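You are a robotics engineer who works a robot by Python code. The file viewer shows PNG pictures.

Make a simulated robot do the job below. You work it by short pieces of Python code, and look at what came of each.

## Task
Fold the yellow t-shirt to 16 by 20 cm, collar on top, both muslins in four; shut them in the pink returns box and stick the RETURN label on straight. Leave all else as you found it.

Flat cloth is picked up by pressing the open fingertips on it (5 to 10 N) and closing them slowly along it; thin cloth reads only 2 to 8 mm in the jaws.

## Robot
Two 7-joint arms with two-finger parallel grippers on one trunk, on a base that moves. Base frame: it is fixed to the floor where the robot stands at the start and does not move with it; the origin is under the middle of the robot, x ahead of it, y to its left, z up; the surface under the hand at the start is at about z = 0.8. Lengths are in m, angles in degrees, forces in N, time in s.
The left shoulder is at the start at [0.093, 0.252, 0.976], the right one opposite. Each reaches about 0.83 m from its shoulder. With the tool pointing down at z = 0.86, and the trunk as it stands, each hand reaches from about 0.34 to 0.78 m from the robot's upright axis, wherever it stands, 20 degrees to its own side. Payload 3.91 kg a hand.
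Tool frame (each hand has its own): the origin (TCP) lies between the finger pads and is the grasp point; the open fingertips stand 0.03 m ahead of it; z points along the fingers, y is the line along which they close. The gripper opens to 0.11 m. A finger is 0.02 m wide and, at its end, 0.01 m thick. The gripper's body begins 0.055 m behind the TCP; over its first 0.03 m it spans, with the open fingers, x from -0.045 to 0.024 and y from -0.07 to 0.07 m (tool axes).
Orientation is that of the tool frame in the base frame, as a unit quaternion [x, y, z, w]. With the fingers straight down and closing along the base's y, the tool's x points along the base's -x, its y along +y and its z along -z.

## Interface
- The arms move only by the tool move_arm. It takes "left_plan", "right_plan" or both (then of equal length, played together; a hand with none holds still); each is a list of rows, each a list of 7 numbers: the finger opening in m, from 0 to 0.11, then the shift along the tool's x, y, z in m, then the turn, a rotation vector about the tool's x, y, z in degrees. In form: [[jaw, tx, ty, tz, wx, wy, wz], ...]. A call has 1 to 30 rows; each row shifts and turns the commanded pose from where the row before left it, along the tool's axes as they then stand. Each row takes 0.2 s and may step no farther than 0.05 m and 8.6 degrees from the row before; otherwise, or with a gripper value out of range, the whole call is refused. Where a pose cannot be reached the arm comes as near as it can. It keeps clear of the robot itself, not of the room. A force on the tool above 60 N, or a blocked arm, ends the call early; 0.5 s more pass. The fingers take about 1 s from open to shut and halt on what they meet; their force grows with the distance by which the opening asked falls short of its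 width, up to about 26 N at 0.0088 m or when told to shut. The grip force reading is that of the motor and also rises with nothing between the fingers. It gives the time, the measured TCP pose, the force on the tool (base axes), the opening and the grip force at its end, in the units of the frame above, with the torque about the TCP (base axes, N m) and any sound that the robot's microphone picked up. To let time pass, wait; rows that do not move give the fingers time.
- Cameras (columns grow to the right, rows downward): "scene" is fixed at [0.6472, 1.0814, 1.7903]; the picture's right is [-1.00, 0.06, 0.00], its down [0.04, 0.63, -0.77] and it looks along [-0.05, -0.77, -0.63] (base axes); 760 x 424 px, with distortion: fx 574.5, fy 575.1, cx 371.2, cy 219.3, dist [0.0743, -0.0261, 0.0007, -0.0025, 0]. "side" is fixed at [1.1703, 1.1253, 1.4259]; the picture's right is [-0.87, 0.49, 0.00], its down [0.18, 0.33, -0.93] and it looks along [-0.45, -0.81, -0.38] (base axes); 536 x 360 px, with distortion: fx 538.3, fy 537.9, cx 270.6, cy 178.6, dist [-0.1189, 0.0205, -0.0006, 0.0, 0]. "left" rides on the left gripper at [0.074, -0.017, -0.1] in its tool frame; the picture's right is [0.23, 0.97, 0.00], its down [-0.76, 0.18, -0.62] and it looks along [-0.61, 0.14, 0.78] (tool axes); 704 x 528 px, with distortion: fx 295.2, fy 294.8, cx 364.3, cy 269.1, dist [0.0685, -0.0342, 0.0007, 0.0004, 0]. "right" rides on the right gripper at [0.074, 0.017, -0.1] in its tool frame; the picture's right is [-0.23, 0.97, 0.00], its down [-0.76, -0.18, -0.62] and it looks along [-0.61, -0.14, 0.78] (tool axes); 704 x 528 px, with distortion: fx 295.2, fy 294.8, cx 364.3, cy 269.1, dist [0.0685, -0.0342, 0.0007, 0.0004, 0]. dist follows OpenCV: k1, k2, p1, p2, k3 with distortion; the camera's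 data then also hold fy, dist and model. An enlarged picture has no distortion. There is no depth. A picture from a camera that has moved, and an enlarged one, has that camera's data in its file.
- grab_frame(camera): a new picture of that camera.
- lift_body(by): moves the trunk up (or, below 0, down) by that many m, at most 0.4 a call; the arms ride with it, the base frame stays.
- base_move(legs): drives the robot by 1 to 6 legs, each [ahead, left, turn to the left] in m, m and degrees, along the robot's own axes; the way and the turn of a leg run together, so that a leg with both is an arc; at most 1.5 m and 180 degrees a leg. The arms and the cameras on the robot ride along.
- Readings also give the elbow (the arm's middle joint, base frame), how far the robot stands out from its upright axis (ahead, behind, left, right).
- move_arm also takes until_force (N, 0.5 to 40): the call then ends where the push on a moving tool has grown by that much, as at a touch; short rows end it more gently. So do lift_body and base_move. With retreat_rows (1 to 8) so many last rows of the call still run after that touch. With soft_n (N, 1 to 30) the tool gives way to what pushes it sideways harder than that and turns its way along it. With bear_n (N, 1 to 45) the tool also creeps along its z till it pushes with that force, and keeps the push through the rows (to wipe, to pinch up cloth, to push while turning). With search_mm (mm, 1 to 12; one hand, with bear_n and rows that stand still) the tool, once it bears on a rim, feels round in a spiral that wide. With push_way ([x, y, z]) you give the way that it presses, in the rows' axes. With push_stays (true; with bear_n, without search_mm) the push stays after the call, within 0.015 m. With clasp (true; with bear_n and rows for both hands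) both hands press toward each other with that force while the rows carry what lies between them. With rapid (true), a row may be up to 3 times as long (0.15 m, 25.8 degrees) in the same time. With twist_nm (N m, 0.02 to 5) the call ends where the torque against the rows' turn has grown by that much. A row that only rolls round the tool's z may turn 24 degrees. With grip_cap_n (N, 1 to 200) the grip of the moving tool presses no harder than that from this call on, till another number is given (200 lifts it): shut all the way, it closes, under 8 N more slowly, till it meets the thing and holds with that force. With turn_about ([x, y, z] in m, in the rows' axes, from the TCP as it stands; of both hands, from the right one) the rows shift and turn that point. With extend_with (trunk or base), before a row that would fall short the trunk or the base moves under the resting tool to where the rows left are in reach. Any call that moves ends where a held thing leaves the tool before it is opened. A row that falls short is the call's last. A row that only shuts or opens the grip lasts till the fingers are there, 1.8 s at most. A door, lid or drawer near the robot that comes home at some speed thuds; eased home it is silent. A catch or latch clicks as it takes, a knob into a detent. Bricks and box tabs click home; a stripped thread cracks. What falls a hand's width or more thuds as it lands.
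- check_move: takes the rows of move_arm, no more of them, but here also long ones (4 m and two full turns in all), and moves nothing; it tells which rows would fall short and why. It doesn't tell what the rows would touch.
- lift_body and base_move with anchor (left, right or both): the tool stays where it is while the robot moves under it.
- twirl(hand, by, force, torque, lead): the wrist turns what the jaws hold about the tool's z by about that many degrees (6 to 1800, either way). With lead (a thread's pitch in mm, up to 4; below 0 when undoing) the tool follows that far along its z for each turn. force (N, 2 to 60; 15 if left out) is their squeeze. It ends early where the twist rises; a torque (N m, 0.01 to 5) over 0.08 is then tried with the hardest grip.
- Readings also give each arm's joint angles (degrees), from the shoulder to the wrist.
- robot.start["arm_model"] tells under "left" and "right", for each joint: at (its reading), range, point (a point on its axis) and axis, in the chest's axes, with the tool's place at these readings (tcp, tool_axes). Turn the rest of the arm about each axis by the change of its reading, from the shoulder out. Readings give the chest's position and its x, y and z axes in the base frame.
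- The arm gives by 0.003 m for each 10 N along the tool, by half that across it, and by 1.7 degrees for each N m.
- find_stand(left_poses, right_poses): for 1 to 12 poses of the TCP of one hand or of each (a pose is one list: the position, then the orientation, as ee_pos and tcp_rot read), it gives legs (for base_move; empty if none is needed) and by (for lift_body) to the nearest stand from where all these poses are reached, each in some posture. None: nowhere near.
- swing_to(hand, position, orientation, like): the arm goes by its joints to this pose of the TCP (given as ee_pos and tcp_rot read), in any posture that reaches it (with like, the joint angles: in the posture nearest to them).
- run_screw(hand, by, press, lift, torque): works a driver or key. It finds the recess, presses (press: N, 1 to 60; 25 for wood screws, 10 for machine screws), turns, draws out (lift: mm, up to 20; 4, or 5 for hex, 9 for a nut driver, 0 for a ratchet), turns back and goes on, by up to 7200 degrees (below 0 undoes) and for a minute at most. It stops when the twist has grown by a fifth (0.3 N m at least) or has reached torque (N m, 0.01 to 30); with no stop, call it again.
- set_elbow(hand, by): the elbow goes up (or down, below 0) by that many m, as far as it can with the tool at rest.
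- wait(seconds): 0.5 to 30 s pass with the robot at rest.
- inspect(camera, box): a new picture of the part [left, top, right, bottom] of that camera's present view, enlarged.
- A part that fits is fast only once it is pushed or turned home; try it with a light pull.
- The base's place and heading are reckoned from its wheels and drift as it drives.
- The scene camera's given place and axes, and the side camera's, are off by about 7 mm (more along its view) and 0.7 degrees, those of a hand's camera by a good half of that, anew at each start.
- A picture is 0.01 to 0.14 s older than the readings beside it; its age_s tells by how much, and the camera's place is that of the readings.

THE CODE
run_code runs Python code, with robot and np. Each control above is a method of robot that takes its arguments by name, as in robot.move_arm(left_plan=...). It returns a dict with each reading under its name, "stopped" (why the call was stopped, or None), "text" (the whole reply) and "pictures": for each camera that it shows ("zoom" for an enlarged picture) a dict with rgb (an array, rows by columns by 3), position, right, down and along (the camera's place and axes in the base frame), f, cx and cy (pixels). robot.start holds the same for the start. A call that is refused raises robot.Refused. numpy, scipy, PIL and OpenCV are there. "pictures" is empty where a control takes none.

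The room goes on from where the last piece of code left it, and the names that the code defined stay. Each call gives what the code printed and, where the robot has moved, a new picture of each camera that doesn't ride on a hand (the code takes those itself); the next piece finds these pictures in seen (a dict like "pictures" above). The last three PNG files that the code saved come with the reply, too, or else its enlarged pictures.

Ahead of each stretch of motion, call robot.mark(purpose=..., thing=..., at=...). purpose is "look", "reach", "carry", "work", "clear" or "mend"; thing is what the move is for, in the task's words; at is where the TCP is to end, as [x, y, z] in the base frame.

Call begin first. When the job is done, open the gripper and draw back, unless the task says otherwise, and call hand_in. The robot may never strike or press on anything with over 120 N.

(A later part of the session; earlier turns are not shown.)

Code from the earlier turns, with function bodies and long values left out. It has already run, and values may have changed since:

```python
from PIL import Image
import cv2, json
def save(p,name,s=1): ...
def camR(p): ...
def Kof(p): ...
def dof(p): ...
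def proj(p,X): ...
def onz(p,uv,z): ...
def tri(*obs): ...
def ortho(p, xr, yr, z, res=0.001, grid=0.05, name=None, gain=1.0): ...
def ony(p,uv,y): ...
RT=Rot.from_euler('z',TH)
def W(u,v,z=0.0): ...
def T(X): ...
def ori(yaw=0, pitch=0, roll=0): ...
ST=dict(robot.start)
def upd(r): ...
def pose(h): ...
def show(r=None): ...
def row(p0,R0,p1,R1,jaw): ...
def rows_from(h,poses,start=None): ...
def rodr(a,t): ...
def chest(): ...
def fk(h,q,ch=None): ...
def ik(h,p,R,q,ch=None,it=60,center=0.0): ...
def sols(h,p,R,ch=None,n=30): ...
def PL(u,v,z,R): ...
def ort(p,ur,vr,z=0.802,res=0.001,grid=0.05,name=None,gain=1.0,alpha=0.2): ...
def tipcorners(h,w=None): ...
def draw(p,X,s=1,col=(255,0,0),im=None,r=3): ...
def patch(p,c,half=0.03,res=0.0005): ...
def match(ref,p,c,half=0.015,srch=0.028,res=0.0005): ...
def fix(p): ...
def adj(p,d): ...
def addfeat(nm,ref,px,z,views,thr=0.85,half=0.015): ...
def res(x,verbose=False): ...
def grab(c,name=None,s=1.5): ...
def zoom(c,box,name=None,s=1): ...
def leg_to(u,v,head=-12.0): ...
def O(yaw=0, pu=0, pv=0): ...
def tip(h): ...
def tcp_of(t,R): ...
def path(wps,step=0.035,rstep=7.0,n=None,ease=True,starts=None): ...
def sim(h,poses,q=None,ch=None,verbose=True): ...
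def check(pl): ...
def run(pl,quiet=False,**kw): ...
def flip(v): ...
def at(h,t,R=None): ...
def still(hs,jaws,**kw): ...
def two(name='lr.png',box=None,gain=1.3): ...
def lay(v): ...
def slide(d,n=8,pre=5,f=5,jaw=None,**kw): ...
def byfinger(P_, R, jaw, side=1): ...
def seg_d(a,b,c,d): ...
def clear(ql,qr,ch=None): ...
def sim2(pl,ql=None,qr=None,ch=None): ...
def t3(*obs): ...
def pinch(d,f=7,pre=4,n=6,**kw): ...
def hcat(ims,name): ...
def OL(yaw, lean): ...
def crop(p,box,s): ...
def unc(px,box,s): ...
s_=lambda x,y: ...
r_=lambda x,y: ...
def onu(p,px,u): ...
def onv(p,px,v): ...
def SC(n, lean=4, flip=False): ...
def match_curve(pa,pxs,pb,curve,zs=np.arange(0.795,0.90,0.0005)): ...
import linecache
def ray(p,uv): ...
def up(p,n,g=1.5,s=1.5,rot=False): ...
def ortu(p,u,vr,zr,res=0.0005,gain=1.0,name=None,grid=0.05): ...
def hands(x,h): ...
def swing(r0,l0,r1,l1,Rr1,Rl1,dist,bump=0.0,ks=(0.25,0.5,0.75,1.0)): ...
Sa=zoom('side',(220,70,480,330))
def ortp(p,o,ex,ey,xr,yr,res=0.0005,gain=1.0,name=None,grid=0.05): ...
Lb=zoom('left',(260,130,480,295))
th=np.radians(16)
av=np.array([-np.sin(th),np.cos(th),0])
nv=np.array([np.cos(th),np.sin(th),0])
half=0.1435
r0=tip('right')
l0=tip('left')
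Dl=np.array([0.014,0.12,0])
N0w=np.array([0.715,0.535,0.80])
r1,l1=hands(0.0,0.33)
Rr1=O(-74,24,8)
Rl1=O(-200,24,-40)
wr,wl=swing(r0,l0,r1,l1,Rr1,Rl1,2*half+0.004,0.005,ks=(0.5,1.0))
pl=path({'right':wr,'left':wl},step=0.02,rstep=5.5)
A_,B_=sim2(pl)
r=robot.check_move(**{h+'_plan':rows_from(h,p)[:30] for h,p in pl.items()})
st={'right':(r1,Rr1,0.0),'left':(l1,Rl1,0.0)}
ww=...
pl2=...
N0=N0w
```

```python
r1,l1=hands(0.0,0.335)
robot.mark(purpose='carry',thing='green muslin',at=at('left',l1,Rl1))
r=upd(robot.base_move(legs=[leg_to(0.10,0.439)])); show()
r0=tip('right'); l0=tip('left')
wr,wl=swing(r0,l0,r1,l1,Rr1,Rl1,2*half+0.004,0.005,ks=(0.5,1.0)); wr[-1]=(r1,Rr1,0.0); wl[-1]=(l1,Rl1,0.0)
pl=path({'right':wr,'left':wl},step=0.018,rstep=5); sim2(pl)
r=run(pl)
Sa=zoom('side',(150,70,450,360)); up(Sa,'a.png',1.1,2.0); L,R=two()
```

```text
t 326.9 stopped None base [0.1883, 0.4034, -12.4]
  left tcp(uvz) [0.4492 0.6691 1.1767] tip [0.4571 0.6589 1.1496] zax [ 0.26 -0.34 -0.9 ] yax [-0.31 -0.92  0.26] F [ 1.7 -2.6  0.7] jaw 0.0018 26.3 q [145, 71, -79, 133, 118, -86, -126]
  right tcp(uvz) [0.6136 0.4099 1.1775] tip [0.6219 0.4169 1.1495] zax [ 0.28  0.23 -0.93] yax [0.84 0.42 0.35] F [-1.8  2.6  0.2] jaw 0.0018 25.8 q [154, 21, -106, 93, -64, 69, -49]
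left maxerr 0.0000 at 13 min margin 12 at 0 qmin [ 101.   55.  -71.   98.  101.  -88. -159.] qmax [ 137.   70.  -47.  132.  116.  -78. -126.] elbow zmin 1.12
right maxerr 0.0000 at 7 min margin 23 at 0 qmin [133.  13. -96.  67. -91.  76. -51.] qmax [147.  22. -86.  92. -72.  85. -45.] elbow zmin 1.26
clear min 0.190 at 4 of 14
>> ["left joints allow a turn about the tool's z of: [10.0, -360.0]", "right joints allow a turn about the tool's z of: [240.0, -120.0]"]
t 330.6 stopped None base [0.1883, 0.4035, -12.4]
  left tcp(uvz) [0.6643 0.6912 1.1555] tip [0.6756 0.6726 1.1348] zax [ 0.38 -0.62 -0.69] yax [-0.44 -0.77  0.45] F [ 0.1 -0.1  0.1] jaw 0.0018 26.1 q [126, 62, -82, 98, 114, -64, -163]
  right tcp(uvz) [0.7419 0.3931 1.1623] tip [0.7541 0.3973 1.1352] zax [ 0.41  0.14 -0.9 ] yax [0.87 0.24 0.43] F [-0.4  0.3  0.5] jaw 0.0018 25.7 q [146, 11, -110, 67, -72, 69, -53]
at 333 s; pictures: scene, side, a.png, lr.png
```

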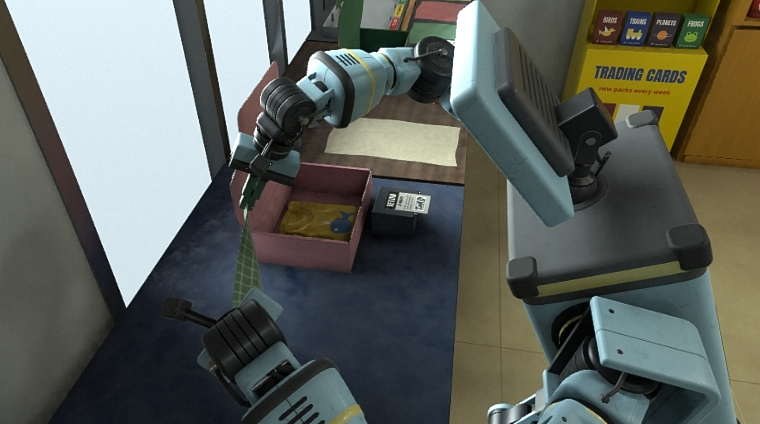

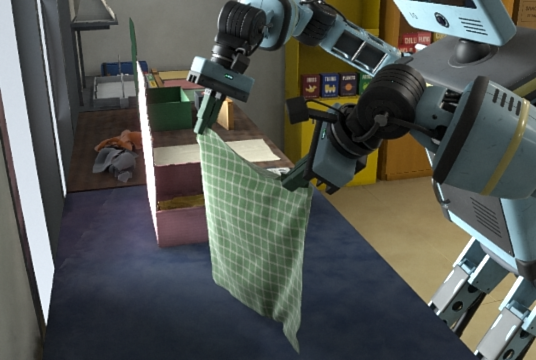

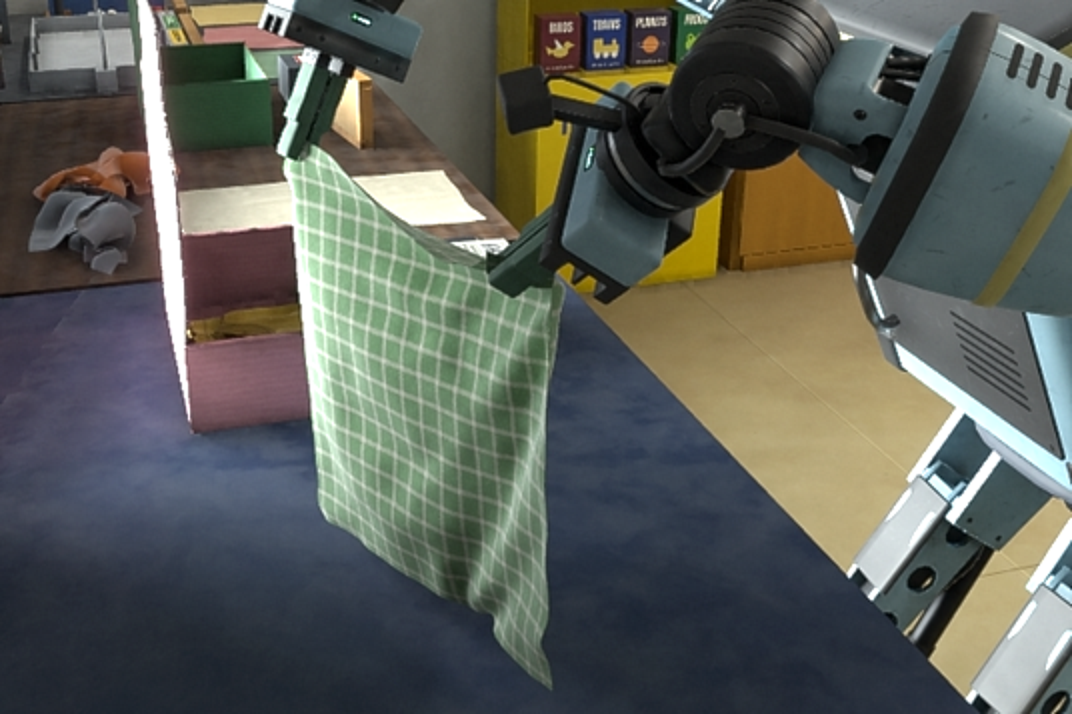

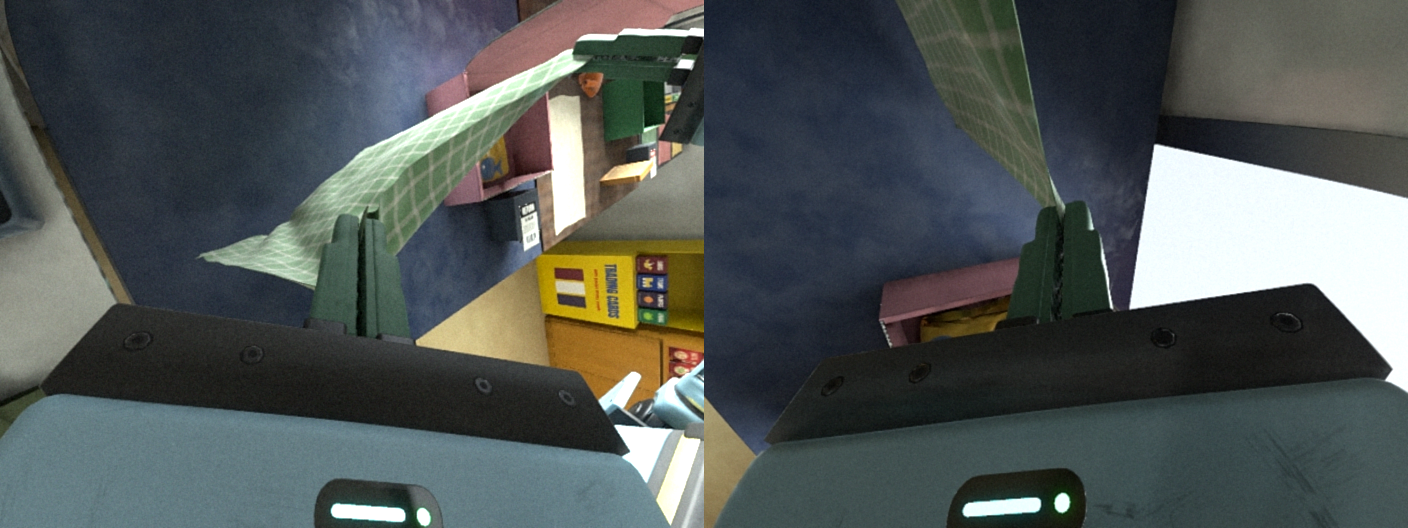

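```python
Br=t3((Sa,(322/2,513/2)),(L,(363,148)),(R,(955-704,122))); Bl=t3((Sa,(552/2,688/2)),(L,(198,257)))
for B in(Br,Bl): print('a %.3f n %.3f h %.3f'%((B-N0)@av,(B-N0)@nv,B[2]-0.8))
print(np.linalg.norm(Bl-Br))
```

```text
[0.7503 0.4149 0.8249] [0.0011, 0.0095, 0.0086]
[0.6632 0.7213 0.8662] [0.0043, 0.0043]
a -0.125 n 0.001 h 0.025
a 0.193 n 0.002 h 0.066
0.32119274587076213
at 333 s; pictures: none, as the robot has not moved
```

```python
def hands2(x,h,dl=0.03,hf=None,da=0.0):
    hf=hf or half; c=N0+x*nv+da*av+np.array([0,0,h]); w=np.sqrt(hf**2-(dl/2)**2); return c-w*av,c+w*av-np.array([0,0,dl])
ww=[(-0.025,0.318,0.02,O(-74,22,7),O(-198,21,-39)),(-0.065,0.283,0.03,O(-74,18,6),O(-198,16,-37)),(-0.15,0.198,0.03,O(-74,10,4),O(-196,6,-34)),(-0.245,0.112,0.03,O(-74,2,2),O(-192,-4,-30))]
pl=path({'right':[(hands2(x,h,d,0.145)[0],a,0.0) for x,h,d,a,b in ww],'left':[(hands2(x,h,d,0.145)[1],b,0.0) for x,h,d,a,b in ww]},step=0.016); print(len(pl['left'])); sim2(pl)
r=robot.check_move(**{h+'_plan':rows_from(h,p)[:30] for h,p in pl.items()}); print(r['text'])
```

```text
24
left maxerr 0.0000 at 10 min margin 9 at 23 qmin [  75.   61.  -72.   99.   89.  -74. -161.] qmax [ 119.   66.  -51.  135.  111.  -67. -130.] elbow zmin 1.06
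right maxerr 0.0000 at 22 min margin 25 at 23 qmin [ 118.   13. -102.   68.  -92.   74.  -51.] qmax [142.  34. -90. 119. -79.  84. -22.] elbow zmin 1.16
clear min 0.185 at 23 of 24
every row is in reach
at 333 s; pictures: scene, side
```

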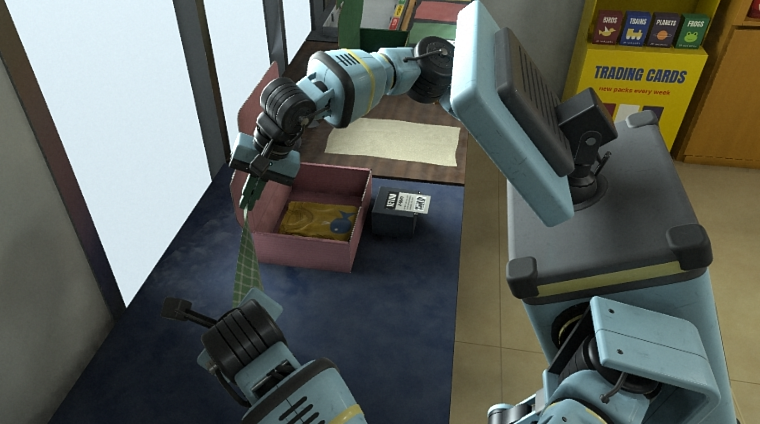

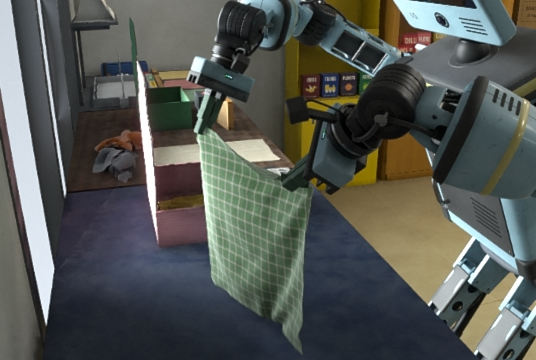

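```python
robot.mark(purpose='work',thing='green muslin (lay it for the first fold)',at=at('left',hands2(-0.245,0.112)[1],ww[-1][4]))
r=run(pl)
Sa=zoom('side',(180,170,460,360)); up(Sa,'a.png',1.2,2.0); L,R=two(); Ca=grab('scene')
i1=ortp(Sa,N0,-av,nv,(-0.25,0.25),(-0.30,0.08),res=0.0007,gain=1.3); i2=ortp(Ca,N0,-av,nv,(-0.25,0.25),(-0.30,0.08),res=0.0007,gain=1.5); hcat([i1,i2],'o.png')
```

```text
>> ["left joints allow a turn about the tool's z of: [40.0, -300.0]", "right joints allow a turn about the tool's z of: [210.0, -150.0]"]
t 338.2 stopped None base [0.1884, 0.4035, -12.4]
  left tcp(uvz) [0.4414 0.62   0.9081] tip [0.4395 0.6049 0.8823] zax [-0.07 -0.51 -0.86] yax [-0.19 -0.84  0.51] F [-0.3 -0.3 -0.1] jaw 0.0018 25.9 q [108, 68, -100, 135, 94, -54, -131]
  right tcp(uvz) [0.5193 0.3261 0.9422] tip [0.5204 0.327  0.9122] zax [ 0.03  0.03 -1.  ] yax [0.96 0.28 0.04] F [ 0.1 -0.1  0. ] jaw 0.0018 26.2 q [142, 26, -125, 119, -79, 58, -24]
at 338 s; pictures: scene, side, a.png, lr.png, o.png
```

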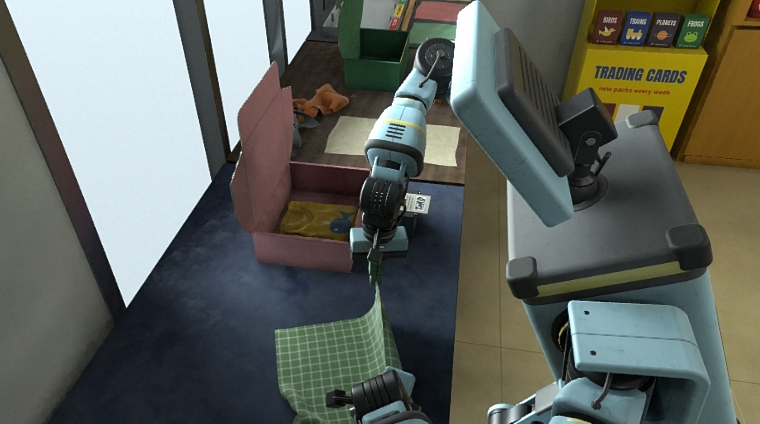

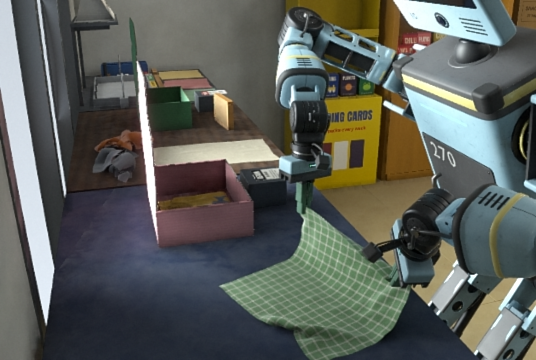

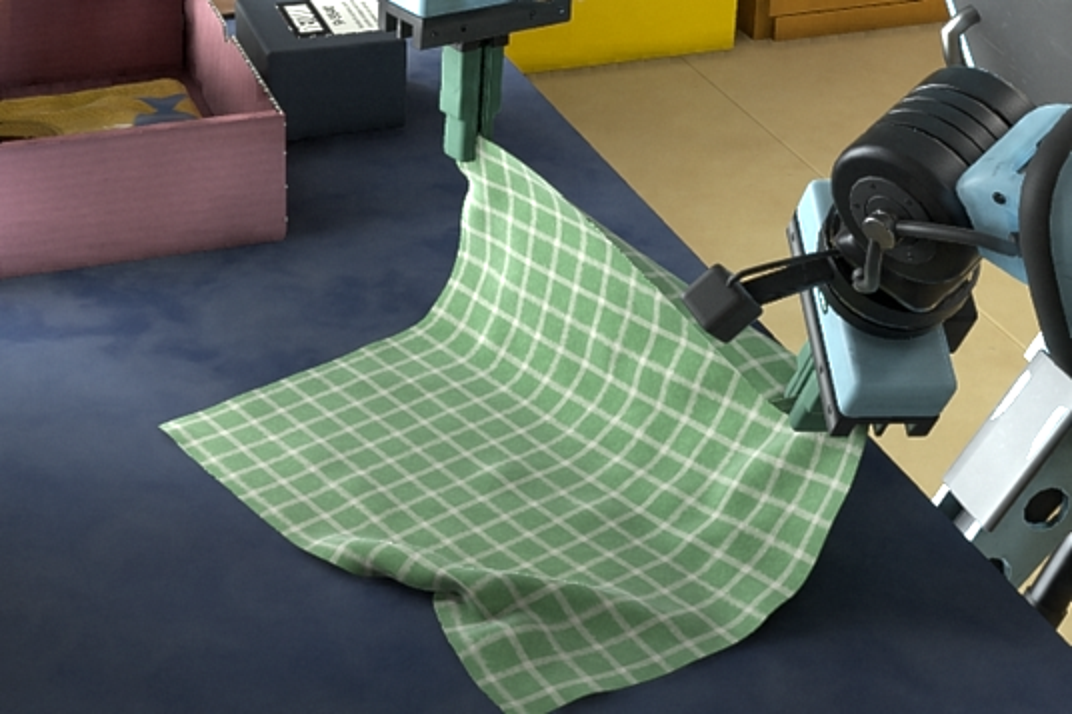

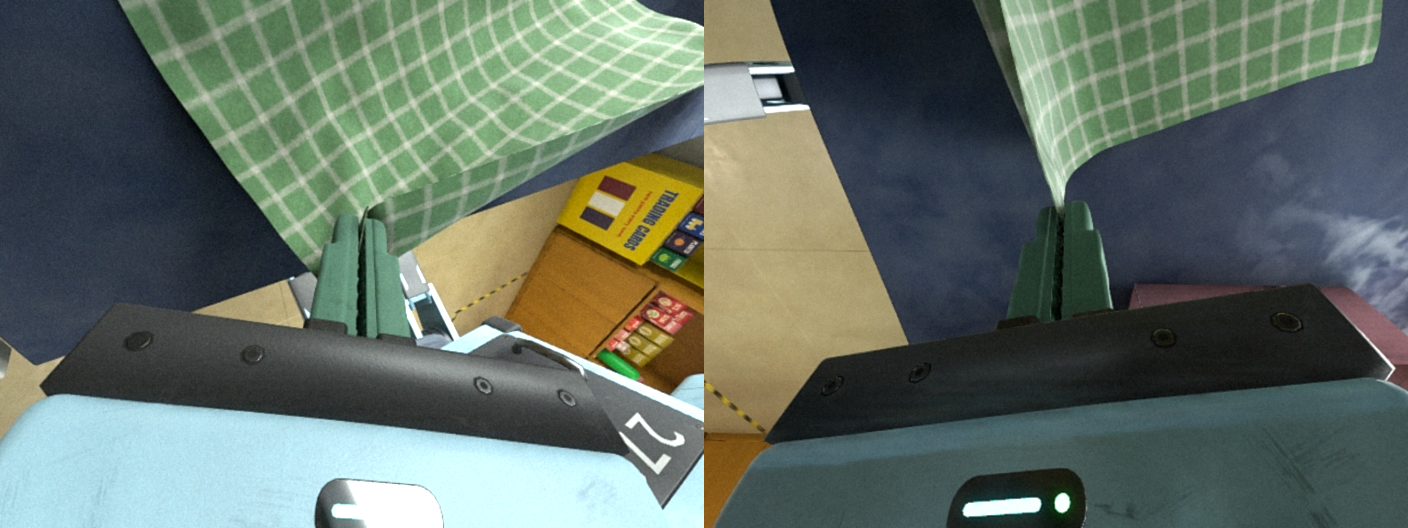

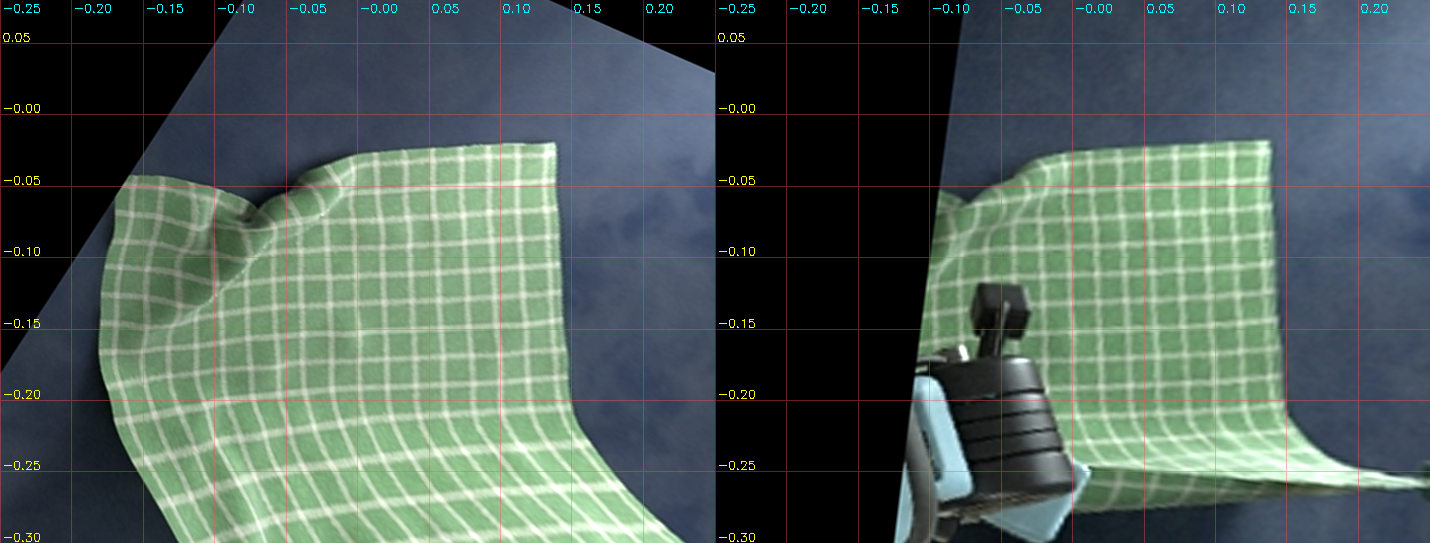

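```python
def AN(a,n,h): return N0+a*av+n*nv+np.array([0,0,h])
wr=[(AN(-0.138,-0.18,0.122),O(-73,4,2),0.0),(AN(-0.130,-0.105,0.085),O(-72,6,2),0.0),(AN(-0.123,-0.047,0.03),O(-71,6,2),0.0)]
wl=[(AN(0.149,-0.19,0.098),O(-183,0,-28),0.0),(AN(0.156,-0.118,0.072),O(-170,3,-24),0.0),(AN(0.163,-0.062,0.03),O(-161,6,-20),0.0)]
pl=path({'right':wr,'left':wl},step=0.014,rstep=4); print(len(pl['left'])); sim2(pl)
robot.mark(purpose='work',thing='green muslin (first fold)',at=at('left',wl[-1][0],wl[-1][1]))
r=run(pl)
Sa=zoom('side',(180,200,420,360)); up(Sa,'a.png',1.2,2.0); L,R=two()
```

```text
18
left maxerr 0.0000 at 17 min margin 10 at 0 qmin [  88.   56.  -94.  103.   84.  -69. -130.] qmax [ 104.   68.  -74.  134.   95.  -57. -118.] elbow zmin 1.06
right maxerr 0.0000 at 10 min margin 27 at 0 qmin [ 108.    9. -114.   65.  -98.   68.  -51.] qmax [133.  31. -97. 117. -85.  80. -23.] elbow zmin 1.11
clear min 0.151 at 17 of 18
>> ["left joints allow a turn about the tool's z of: [50.0, -290.0]", "right joints allow a turn about the tool's z of: [230.0, -120.0]"]
t 342.4 stopped None base [0.1883, 0.4035, -12.4]
  left tcp(uvz) [0.6083 0.6853 0.8593] tip [0.6113 0.6752 0.8312] zax [ 0.1  -0.34 -0.94] yax [ 0.3  -0.89  0.35] F [-0.5  0.3  0.3] jaw 0.0018 25.9 q [110, 57, -103, 103, 93, -56, -117]
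  right tcp(uvz) [0.7003 0.403  0.8604] tip [0.7034 0.4043 0.8306] zax [ 0.1   0.04 -0.99] yax [0.94 0.32 0.11] F [-0.3 -0.3  0.4] jaw 0.0018 25.9 q [120, 5, -120, 65, -75, 60, -52]
at 342 s; pictures: scene, side, a.png, lr.png
```

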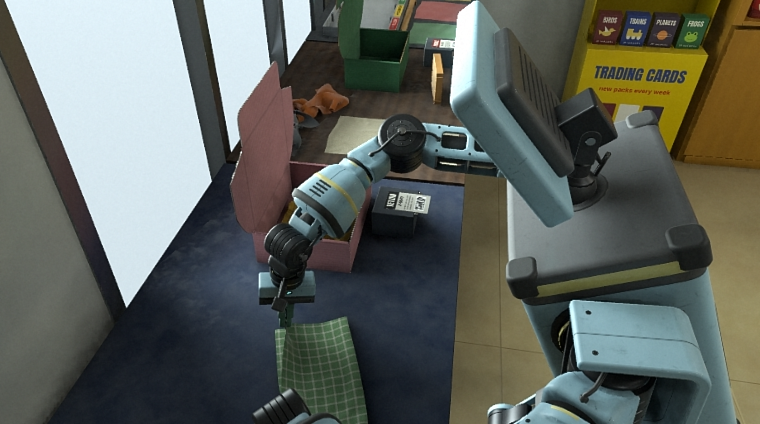

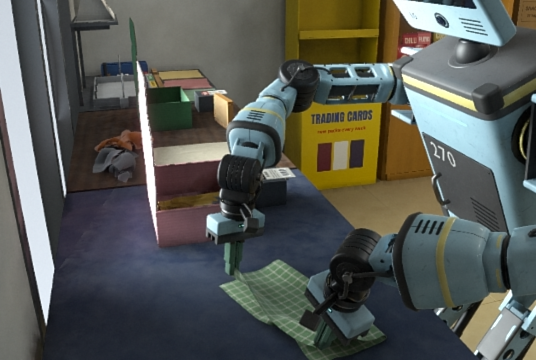

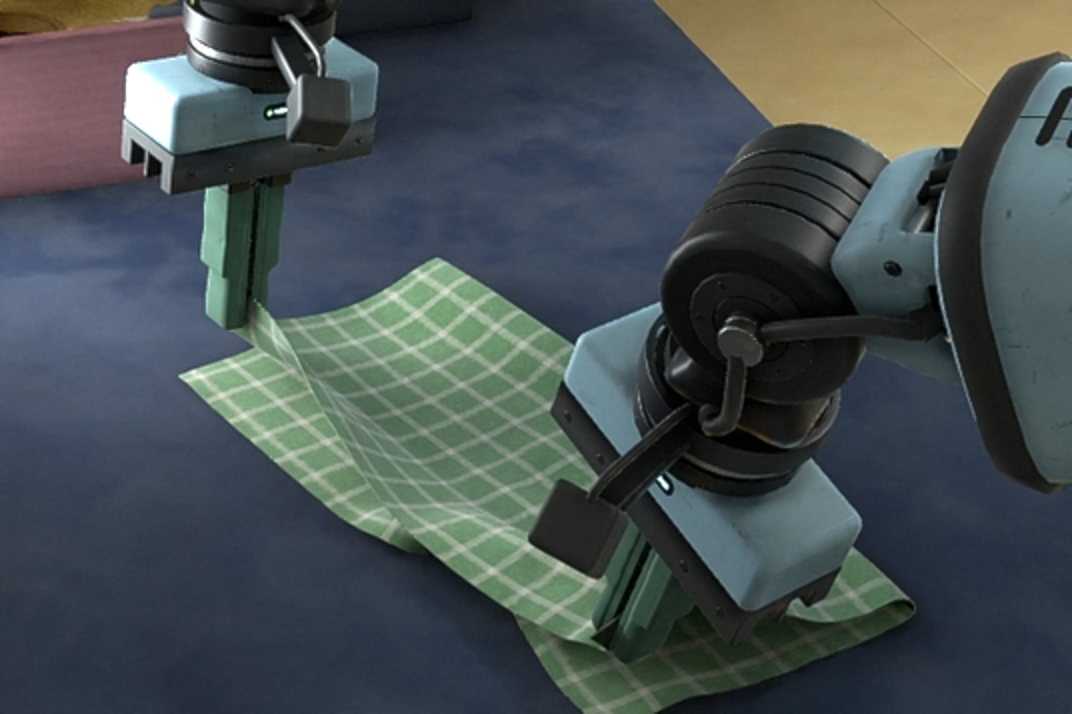

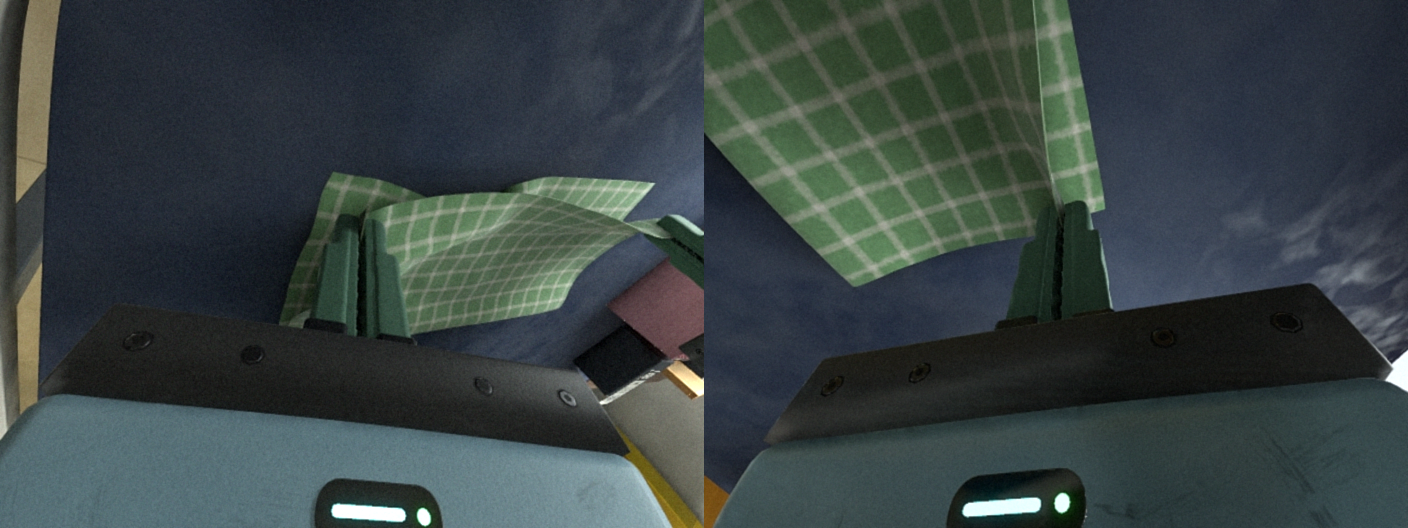

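```python
def an(X): return np.array([(X-N0)@av,(X-N0)@nv,X[2]-0.8]).round(4)
print('lower left',an(T(onz(L,(333,172),0.801))),'lower right',an(T(onz(R,(399,211),0.801))),an(T(onz(Sa,(180/2,377/2),0.801))))
print('crease right',an(T(onz(R,(153,286),0.808))),'crease left',an(T(onz(Sa,(915/2,608/2),0.808))))
print('tips',an(tip('left')),an(tip('right')))
Lb=zoom('left',(260,150,480,340)); up(Lb,'a.png',1.5);
```

```text
lower left [ 0.173  -0.0435  0.001 ] lower right [-0.1374 -0.0238  0.001 ] [-0.1346 -0.0192  0.001 ]
crease right [-0.1489 -0.178   0.008 ] crease left [ 0.1879 -0.1868  0.008 ]
tips [ 0.1634 -0.061   0.0312] [-0.1225 -0.0472  0.0306]
at 342 s; pictures: a.png
```

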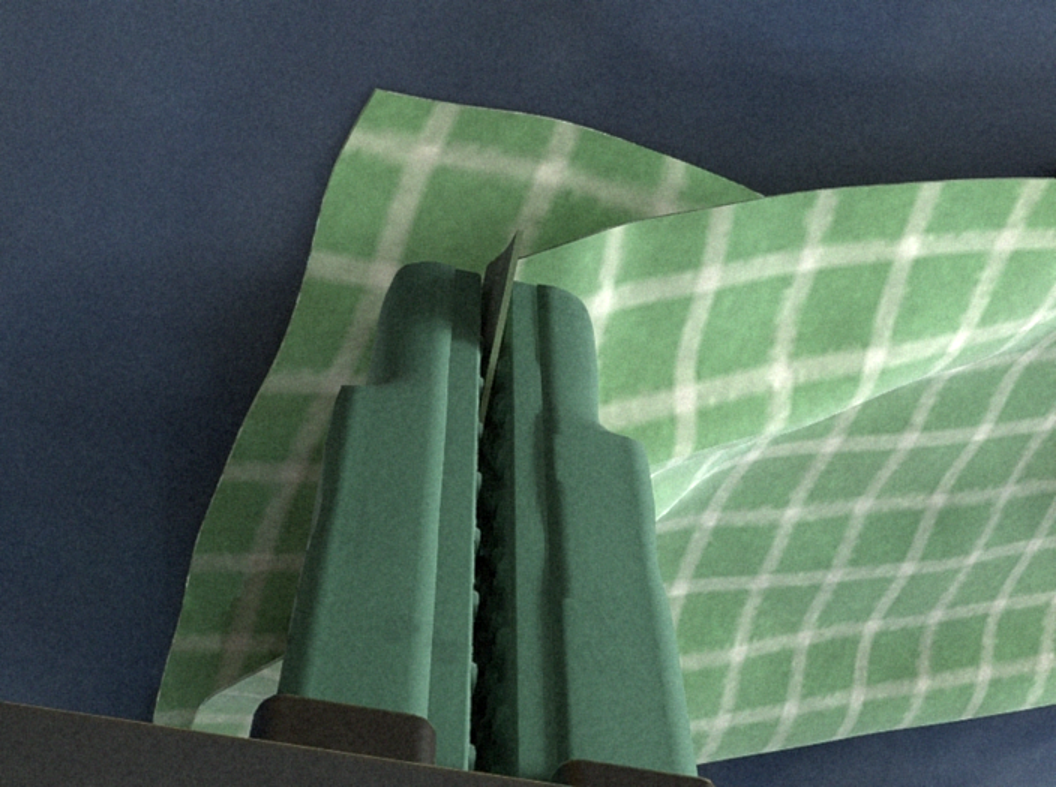

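```python
Rr=O(-71,3,0); Rl=O(-161,3,-12)
wr=[(AN(-0.1225,-0.038,0.009),Rr,0.0)]; wl=[(AN(0.167,-0.057,0.011),Rl,0.0)]
pl=path({'right':wr,'left':wl},step=0.008,rstep=3)
robot.mark(purpose='work',thing='green muslin (first fold)',at=at('left',wl[-1][0],Rl))
r=run(pl,quiet=True)
wr=[(AN(-0.1225,-0.024,0.009),Rr,0.02),(AN(-0.1225,-0.004,0.010),Rr,0.022),(AN(-0.12,0.002,0.05),O(-71,8,0),0.03)]
wl=[(AN(0.181,-0.056,0.011),Rl,0.02),(AN(0.201,-0.055,0.012),Rl,0.022),(AN(0.205,-0.055,0.05),O(-158,3,-10),0.03)]
pl=path({'right':wr,'left':wl},step=0.009,rstep=3)
robot.mark(purpose='clear',thing='green muslin',at=at('left',wl[-1][0],wl[-1][1]))
r=run(pl)
Sa=zoom('side',(180,200,420,360)); up(Sa,'a.png',1.2,2.0); L,R=two()
```

```text
>> ["left joints allow a turn about the tool's z of: [50.0, -280.0]", "right joints allow a turn about the tool's z of: [240.0, -110.0]"]
>> ["left joints allow a turn about the tool's z of: [60.0, -280.0]", "right joints allow a turn about the tool's z of: [240.0, -110.0]"]
t 346.4 stopped None base [0.1883, 0.4035, -12.4]
  left tcp(uvz) [0.6038 0.7226 0.88  ] tip [0.6053 0.7176 0.8505] zax [ 0.05 -0.17 -0.98] yax [ 0.37 -0.91  0.17] F [-0.4  0.2  0.4] jaw 0.0289 0.0 q [115, 57, -105, 103, 91, -66, -113]
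  right tcp(uvz) [0.746  0.4205 0.8791] tip [0.75   0.4203 0.8494] zax [ 0.14 -0.01 -0.99] yax [0.94 0.33 0.13] F [ 0.2 -0.3  0.1] jaw 0.0307 0.0 q [117, -4, -118, 45, -74, 67, -62]
at 346 s; pictures: scene, side, a.png, lr.png
```

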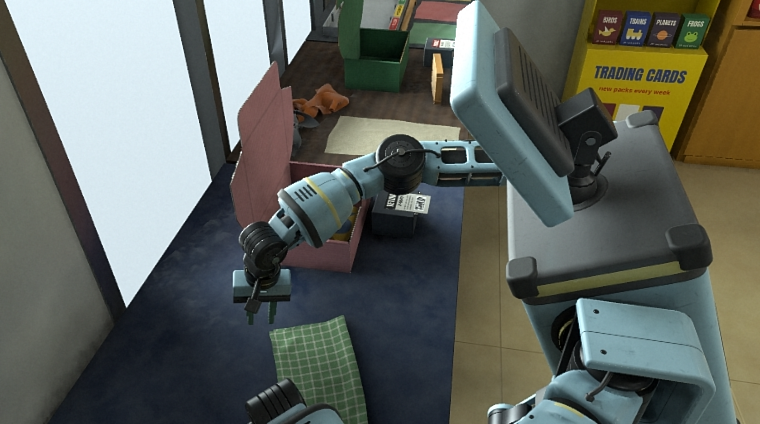

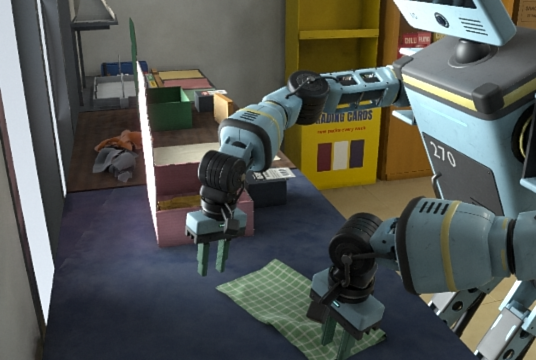

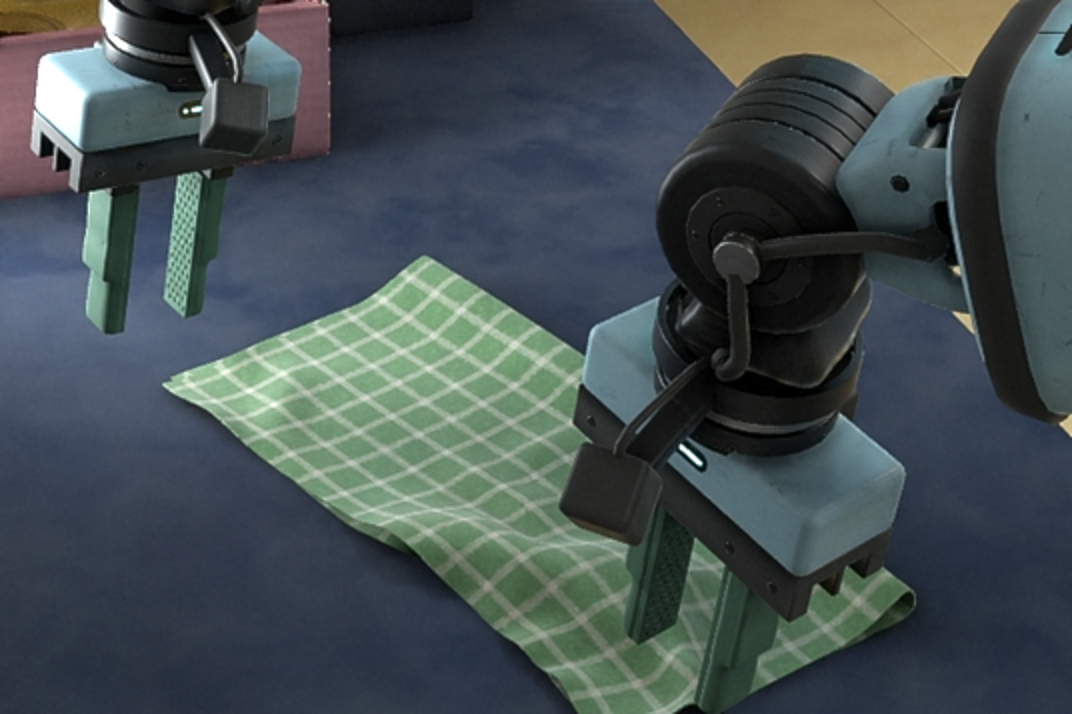

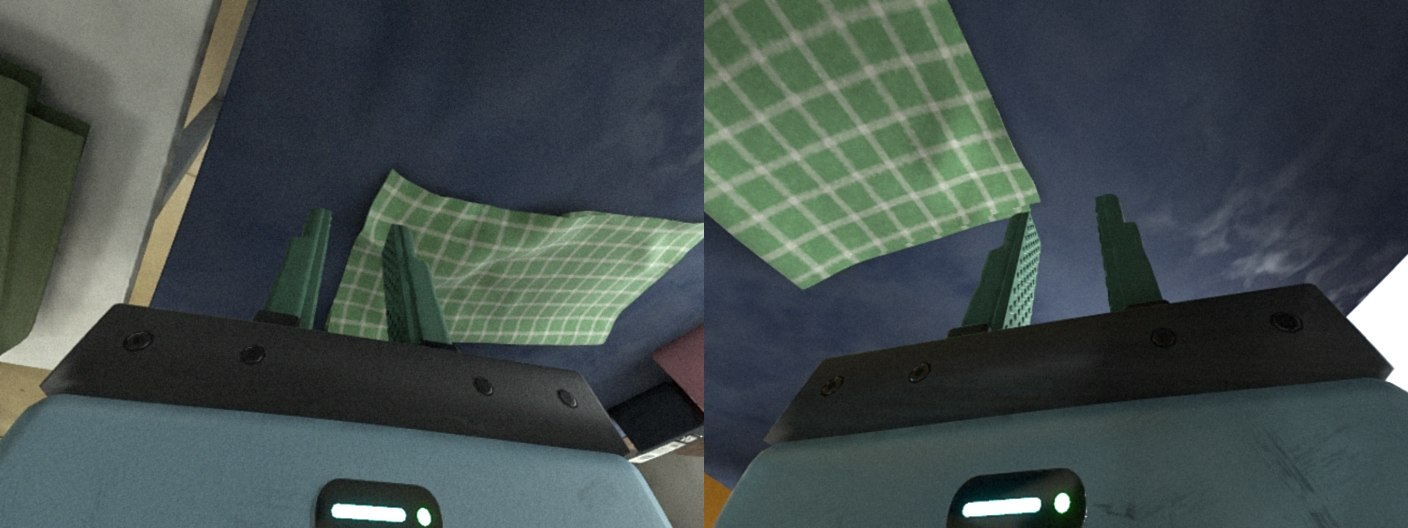

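```python
Ca=zoom('scene',(240,300,400,424)); Lb=zoom('left',(310,120,704,400))
o=N0+np.array([0,0,0.005])
ims=[ortp(p,o,-av,nv,(-0.22,0.18),(-0.22,0.03),res=0.0006,gain=g_,grid=0.02) for p,g_ in((Sa,1.3),(Lb,1.5),(Ca,1.5),(R,1.5))]
Image.fromarray(np.vstack([np.hstack(ims[:2]),np.hstack(ims[2:])])).save('o.png')
```

```text
at 346 s; pictures: o.png
```

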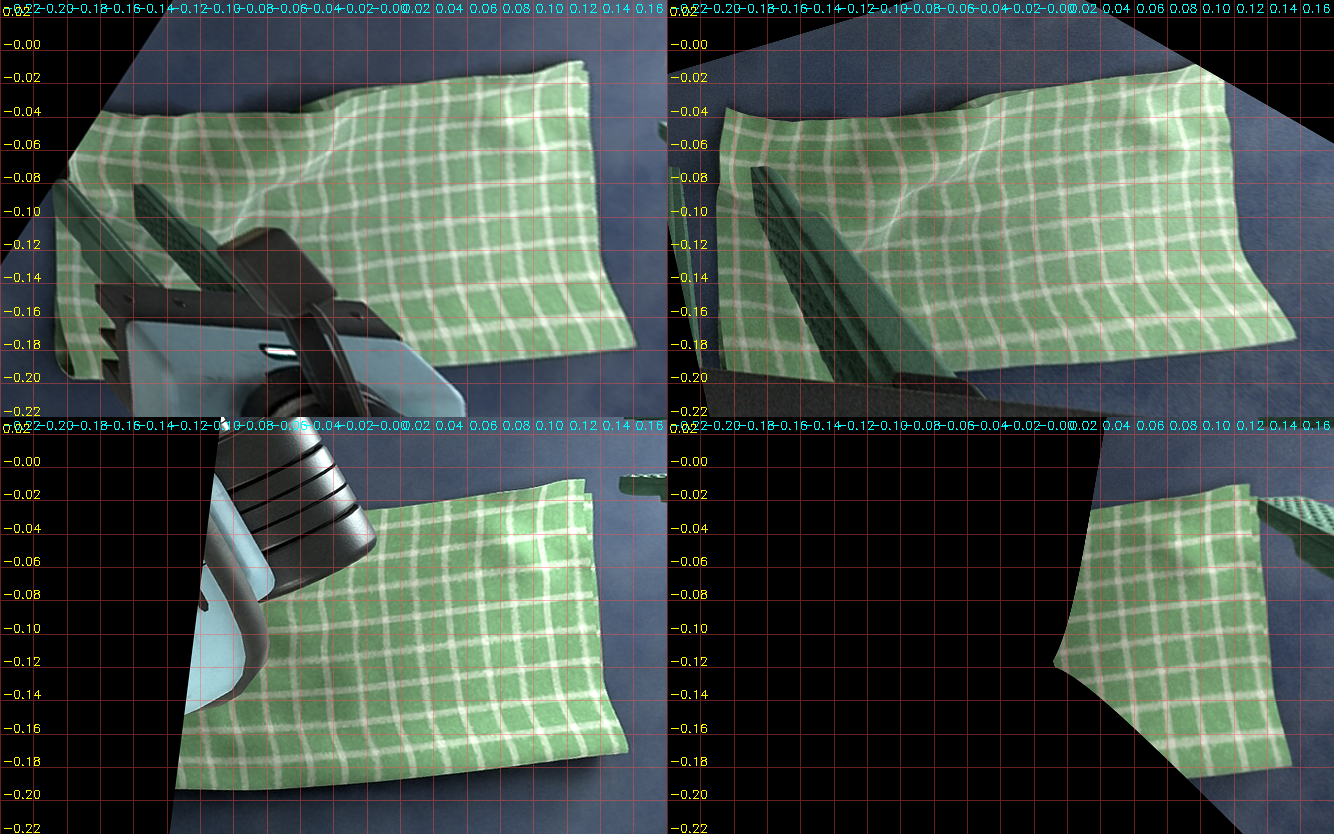

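```python
ks=sorted([k_ for k_ in linecache.cache if k_.startswith('code')],key=lambda s:int(s[4:])); print(ks[-1],len(ks))
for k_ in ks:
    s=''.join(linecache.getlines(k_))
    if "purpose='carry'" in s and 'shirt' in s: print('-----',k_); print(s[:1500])
```

```text
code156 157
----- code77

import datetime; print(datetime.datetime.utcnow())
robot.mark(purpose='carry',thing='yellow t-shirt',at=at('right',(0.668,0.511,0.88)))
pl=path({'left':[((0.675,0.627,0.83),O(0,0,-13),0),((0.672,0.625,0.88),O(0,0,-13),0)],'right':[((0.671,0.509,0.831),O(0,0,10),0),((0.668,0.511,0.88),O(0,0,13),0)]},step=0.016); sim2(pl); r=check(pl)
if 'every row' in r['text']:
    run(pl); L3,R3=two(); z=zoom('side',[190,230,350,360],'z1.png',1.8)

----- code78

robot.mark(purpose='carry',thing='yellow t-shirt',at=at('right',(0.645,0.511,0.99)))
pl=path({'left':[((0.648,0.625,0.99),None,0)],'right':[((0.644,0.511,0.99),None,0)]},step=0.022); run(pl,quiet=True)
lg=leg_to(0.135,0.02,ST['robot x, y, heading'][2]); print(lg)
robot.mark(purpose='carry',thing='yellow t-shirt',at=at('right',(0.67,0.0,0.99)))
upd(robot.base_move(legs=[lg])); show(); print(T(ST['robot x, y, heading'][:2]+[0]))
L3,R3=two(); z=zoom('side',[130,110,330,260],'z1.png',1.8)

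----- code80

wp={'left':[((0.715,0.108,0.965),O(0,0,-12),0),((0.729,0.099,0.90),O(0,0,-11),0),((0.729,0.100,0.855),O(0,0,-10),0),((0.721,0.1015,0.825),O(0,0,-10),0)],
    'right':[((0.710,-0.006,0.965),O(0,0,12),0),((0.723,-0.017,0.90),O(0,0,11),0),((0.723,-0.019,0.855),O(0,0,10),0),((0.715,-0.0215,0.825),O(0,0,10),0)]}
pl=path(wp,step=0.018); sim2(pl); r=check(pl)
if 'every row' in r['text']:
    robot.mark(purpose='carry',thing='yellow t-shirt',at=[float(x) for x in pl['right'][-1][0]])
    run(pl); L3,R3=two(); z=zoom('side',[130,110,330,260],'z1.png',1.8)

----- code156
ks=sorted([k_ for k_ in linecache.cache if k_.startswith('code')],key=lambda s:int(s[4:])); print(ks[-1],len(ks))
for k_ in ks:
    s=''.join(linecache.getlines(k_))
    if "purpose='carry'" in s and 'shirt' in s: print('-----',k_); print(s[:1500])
at 346 s; pictures: none, as the robot has not moved
```

```python
Rl=OL(-161,8); Rr=OL(-161,-20)
print(T(Rl.apply([0,0,1])).round(2),T(Rr.apply([0,0,1])).round(2))
gl=AN(0.025,-0.049,0.010); gr=AN(0.019,-0.165,0.012)
wl=[(AN(0.12,-0.05,0.06),OL(-160,5),0.045),(gl+[0,0,0.03],Rl,0.052),(gl,Rl,0.052)]
wr=[(AN(-0.08,-0.12,0.07),O(-125,15,4),0.045),(gr+[0,0,0.03],Rr,0.052),(gr,Rr,0.052)]
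pl=path({'right':wr,'left':wl},step=0.022,rstep=7); print(len(pl['left'])); A_,B_=sim2(pl)
r=robot.check_move(**{h+'_plan':rows_from(h,p)[:30] for h,p in pl.items()}); print(r['text'])
```

```text
[-0.13 -0.05 -0.99] [ 0.32  0.11 -0.94]
16
left maxerr 0.0000 at 4 min margin 29 at 9 qmin [ 102.   20.  -99.   70.   87.  -86. -112.] qmax [ 111.   57.  -89.  103.   90.  -70. -108.] elbow zmin 1.08
right maxerr 0.0000 at 7 min margin 22 at 0 qmin [ 106.   -1. -111.   50. -122.   69.  -55.] qmax [116.  17. -99. 103. -83.  77.  84.] elbow zmin 1.09
clear min 0.040 at 11 of 16
every row is in reach
at 346 s; pictures: scene, side
```

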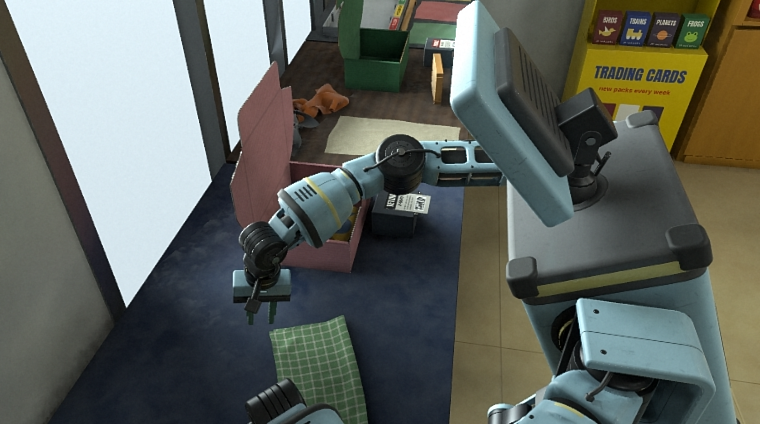

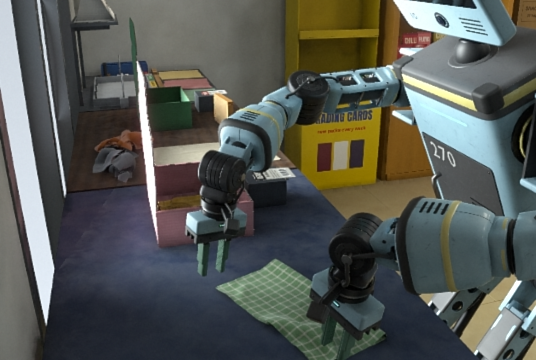

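```python
robot.mark(purpose='reach',thing='green muslin (middle line)',at=at('left',gl,Rl))
r=run(pl,quiet=True)
def wrench(h): return np.array(ST.get(h+'_force')),np.array(ST[h+'_wrist_torque'])
Z0={h:wrench(h) for h in('left','right')}
def cop(h):
    F,M=wrench(h); F=F-Z0[h][0]; M=M-Z0[h][1]; R_=pose(h)[1]; f=R_.inv().apply(F); m=R_.inv().apply(M)
    # contact at (x,y,0.03): m = r x f
    y=(m[0]+0.03*f[1])/f[2]; x=(0.03*f[0]-m[1])/f[2]; print(h,'f',f.round(1),'m',m.round(3),'cop x %.4f y %.4f'%(x,y)); return y
r=upd(robot.move_arm(left_plan=[[0.052,0,0,0,0,0,0]]*6,right_plan=[[0.052,0,0,0,0,0,0]]*6,bear_n=7)); show()
print(Z0); cop('left'); cop('right')
L,R=two(box=(200,120,540,375))
```

```text
>> ["left joints allow a turn about the tool's z of: [60.0, -290.0]", "right joints allow a turn about the tool's z of: [120.0, -70.0]"]
t 352.4 stopped None base [0.1883, 0.4035, -12.4]
  left tcp(uvz) [0.6639 0.5463 0.8307] tip [0.6602 0.5448 0.801 ] zax [-0.13 -0.05 -0.99] yax [ 0.32 -0.95  0.01] F [-0.2  0.6  7.8] jaw 0.0497 0.6 q [108, 19, -103, 70, 96, -76, -111]
  right tcp(uvz) [0.5445 0.5067 0.8316] tip [0.5544 0.5101 0.8035] zax [ 0.33  0.11 -0.94] yax [ 0.32 -0.95 -0.  ] F [-1.1 -0.3  8. ] jaw 0.0523 0.1 q [128, -7, -128, 98, -108, 49, 96]
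{'left': (array([-0.3,  0.2,  0.3]), array([-0.03, -0.05,  0.02])), 'right': (array([-0.3, -0.2,  0.5]), array([ 0.01, -0.01,  0.02]))}
left f [-0.8 -0.3 -7.5] m [ 0.186  0.042 -0.015] cop x 0.0087 y -0.0236
right f [ 1.9 -0.2 -7.3] m [-0.107 -0.063 -0.008] cop x -0.0164 y 0.0155
at 352 s; pictures: scene, side, lr.png
```

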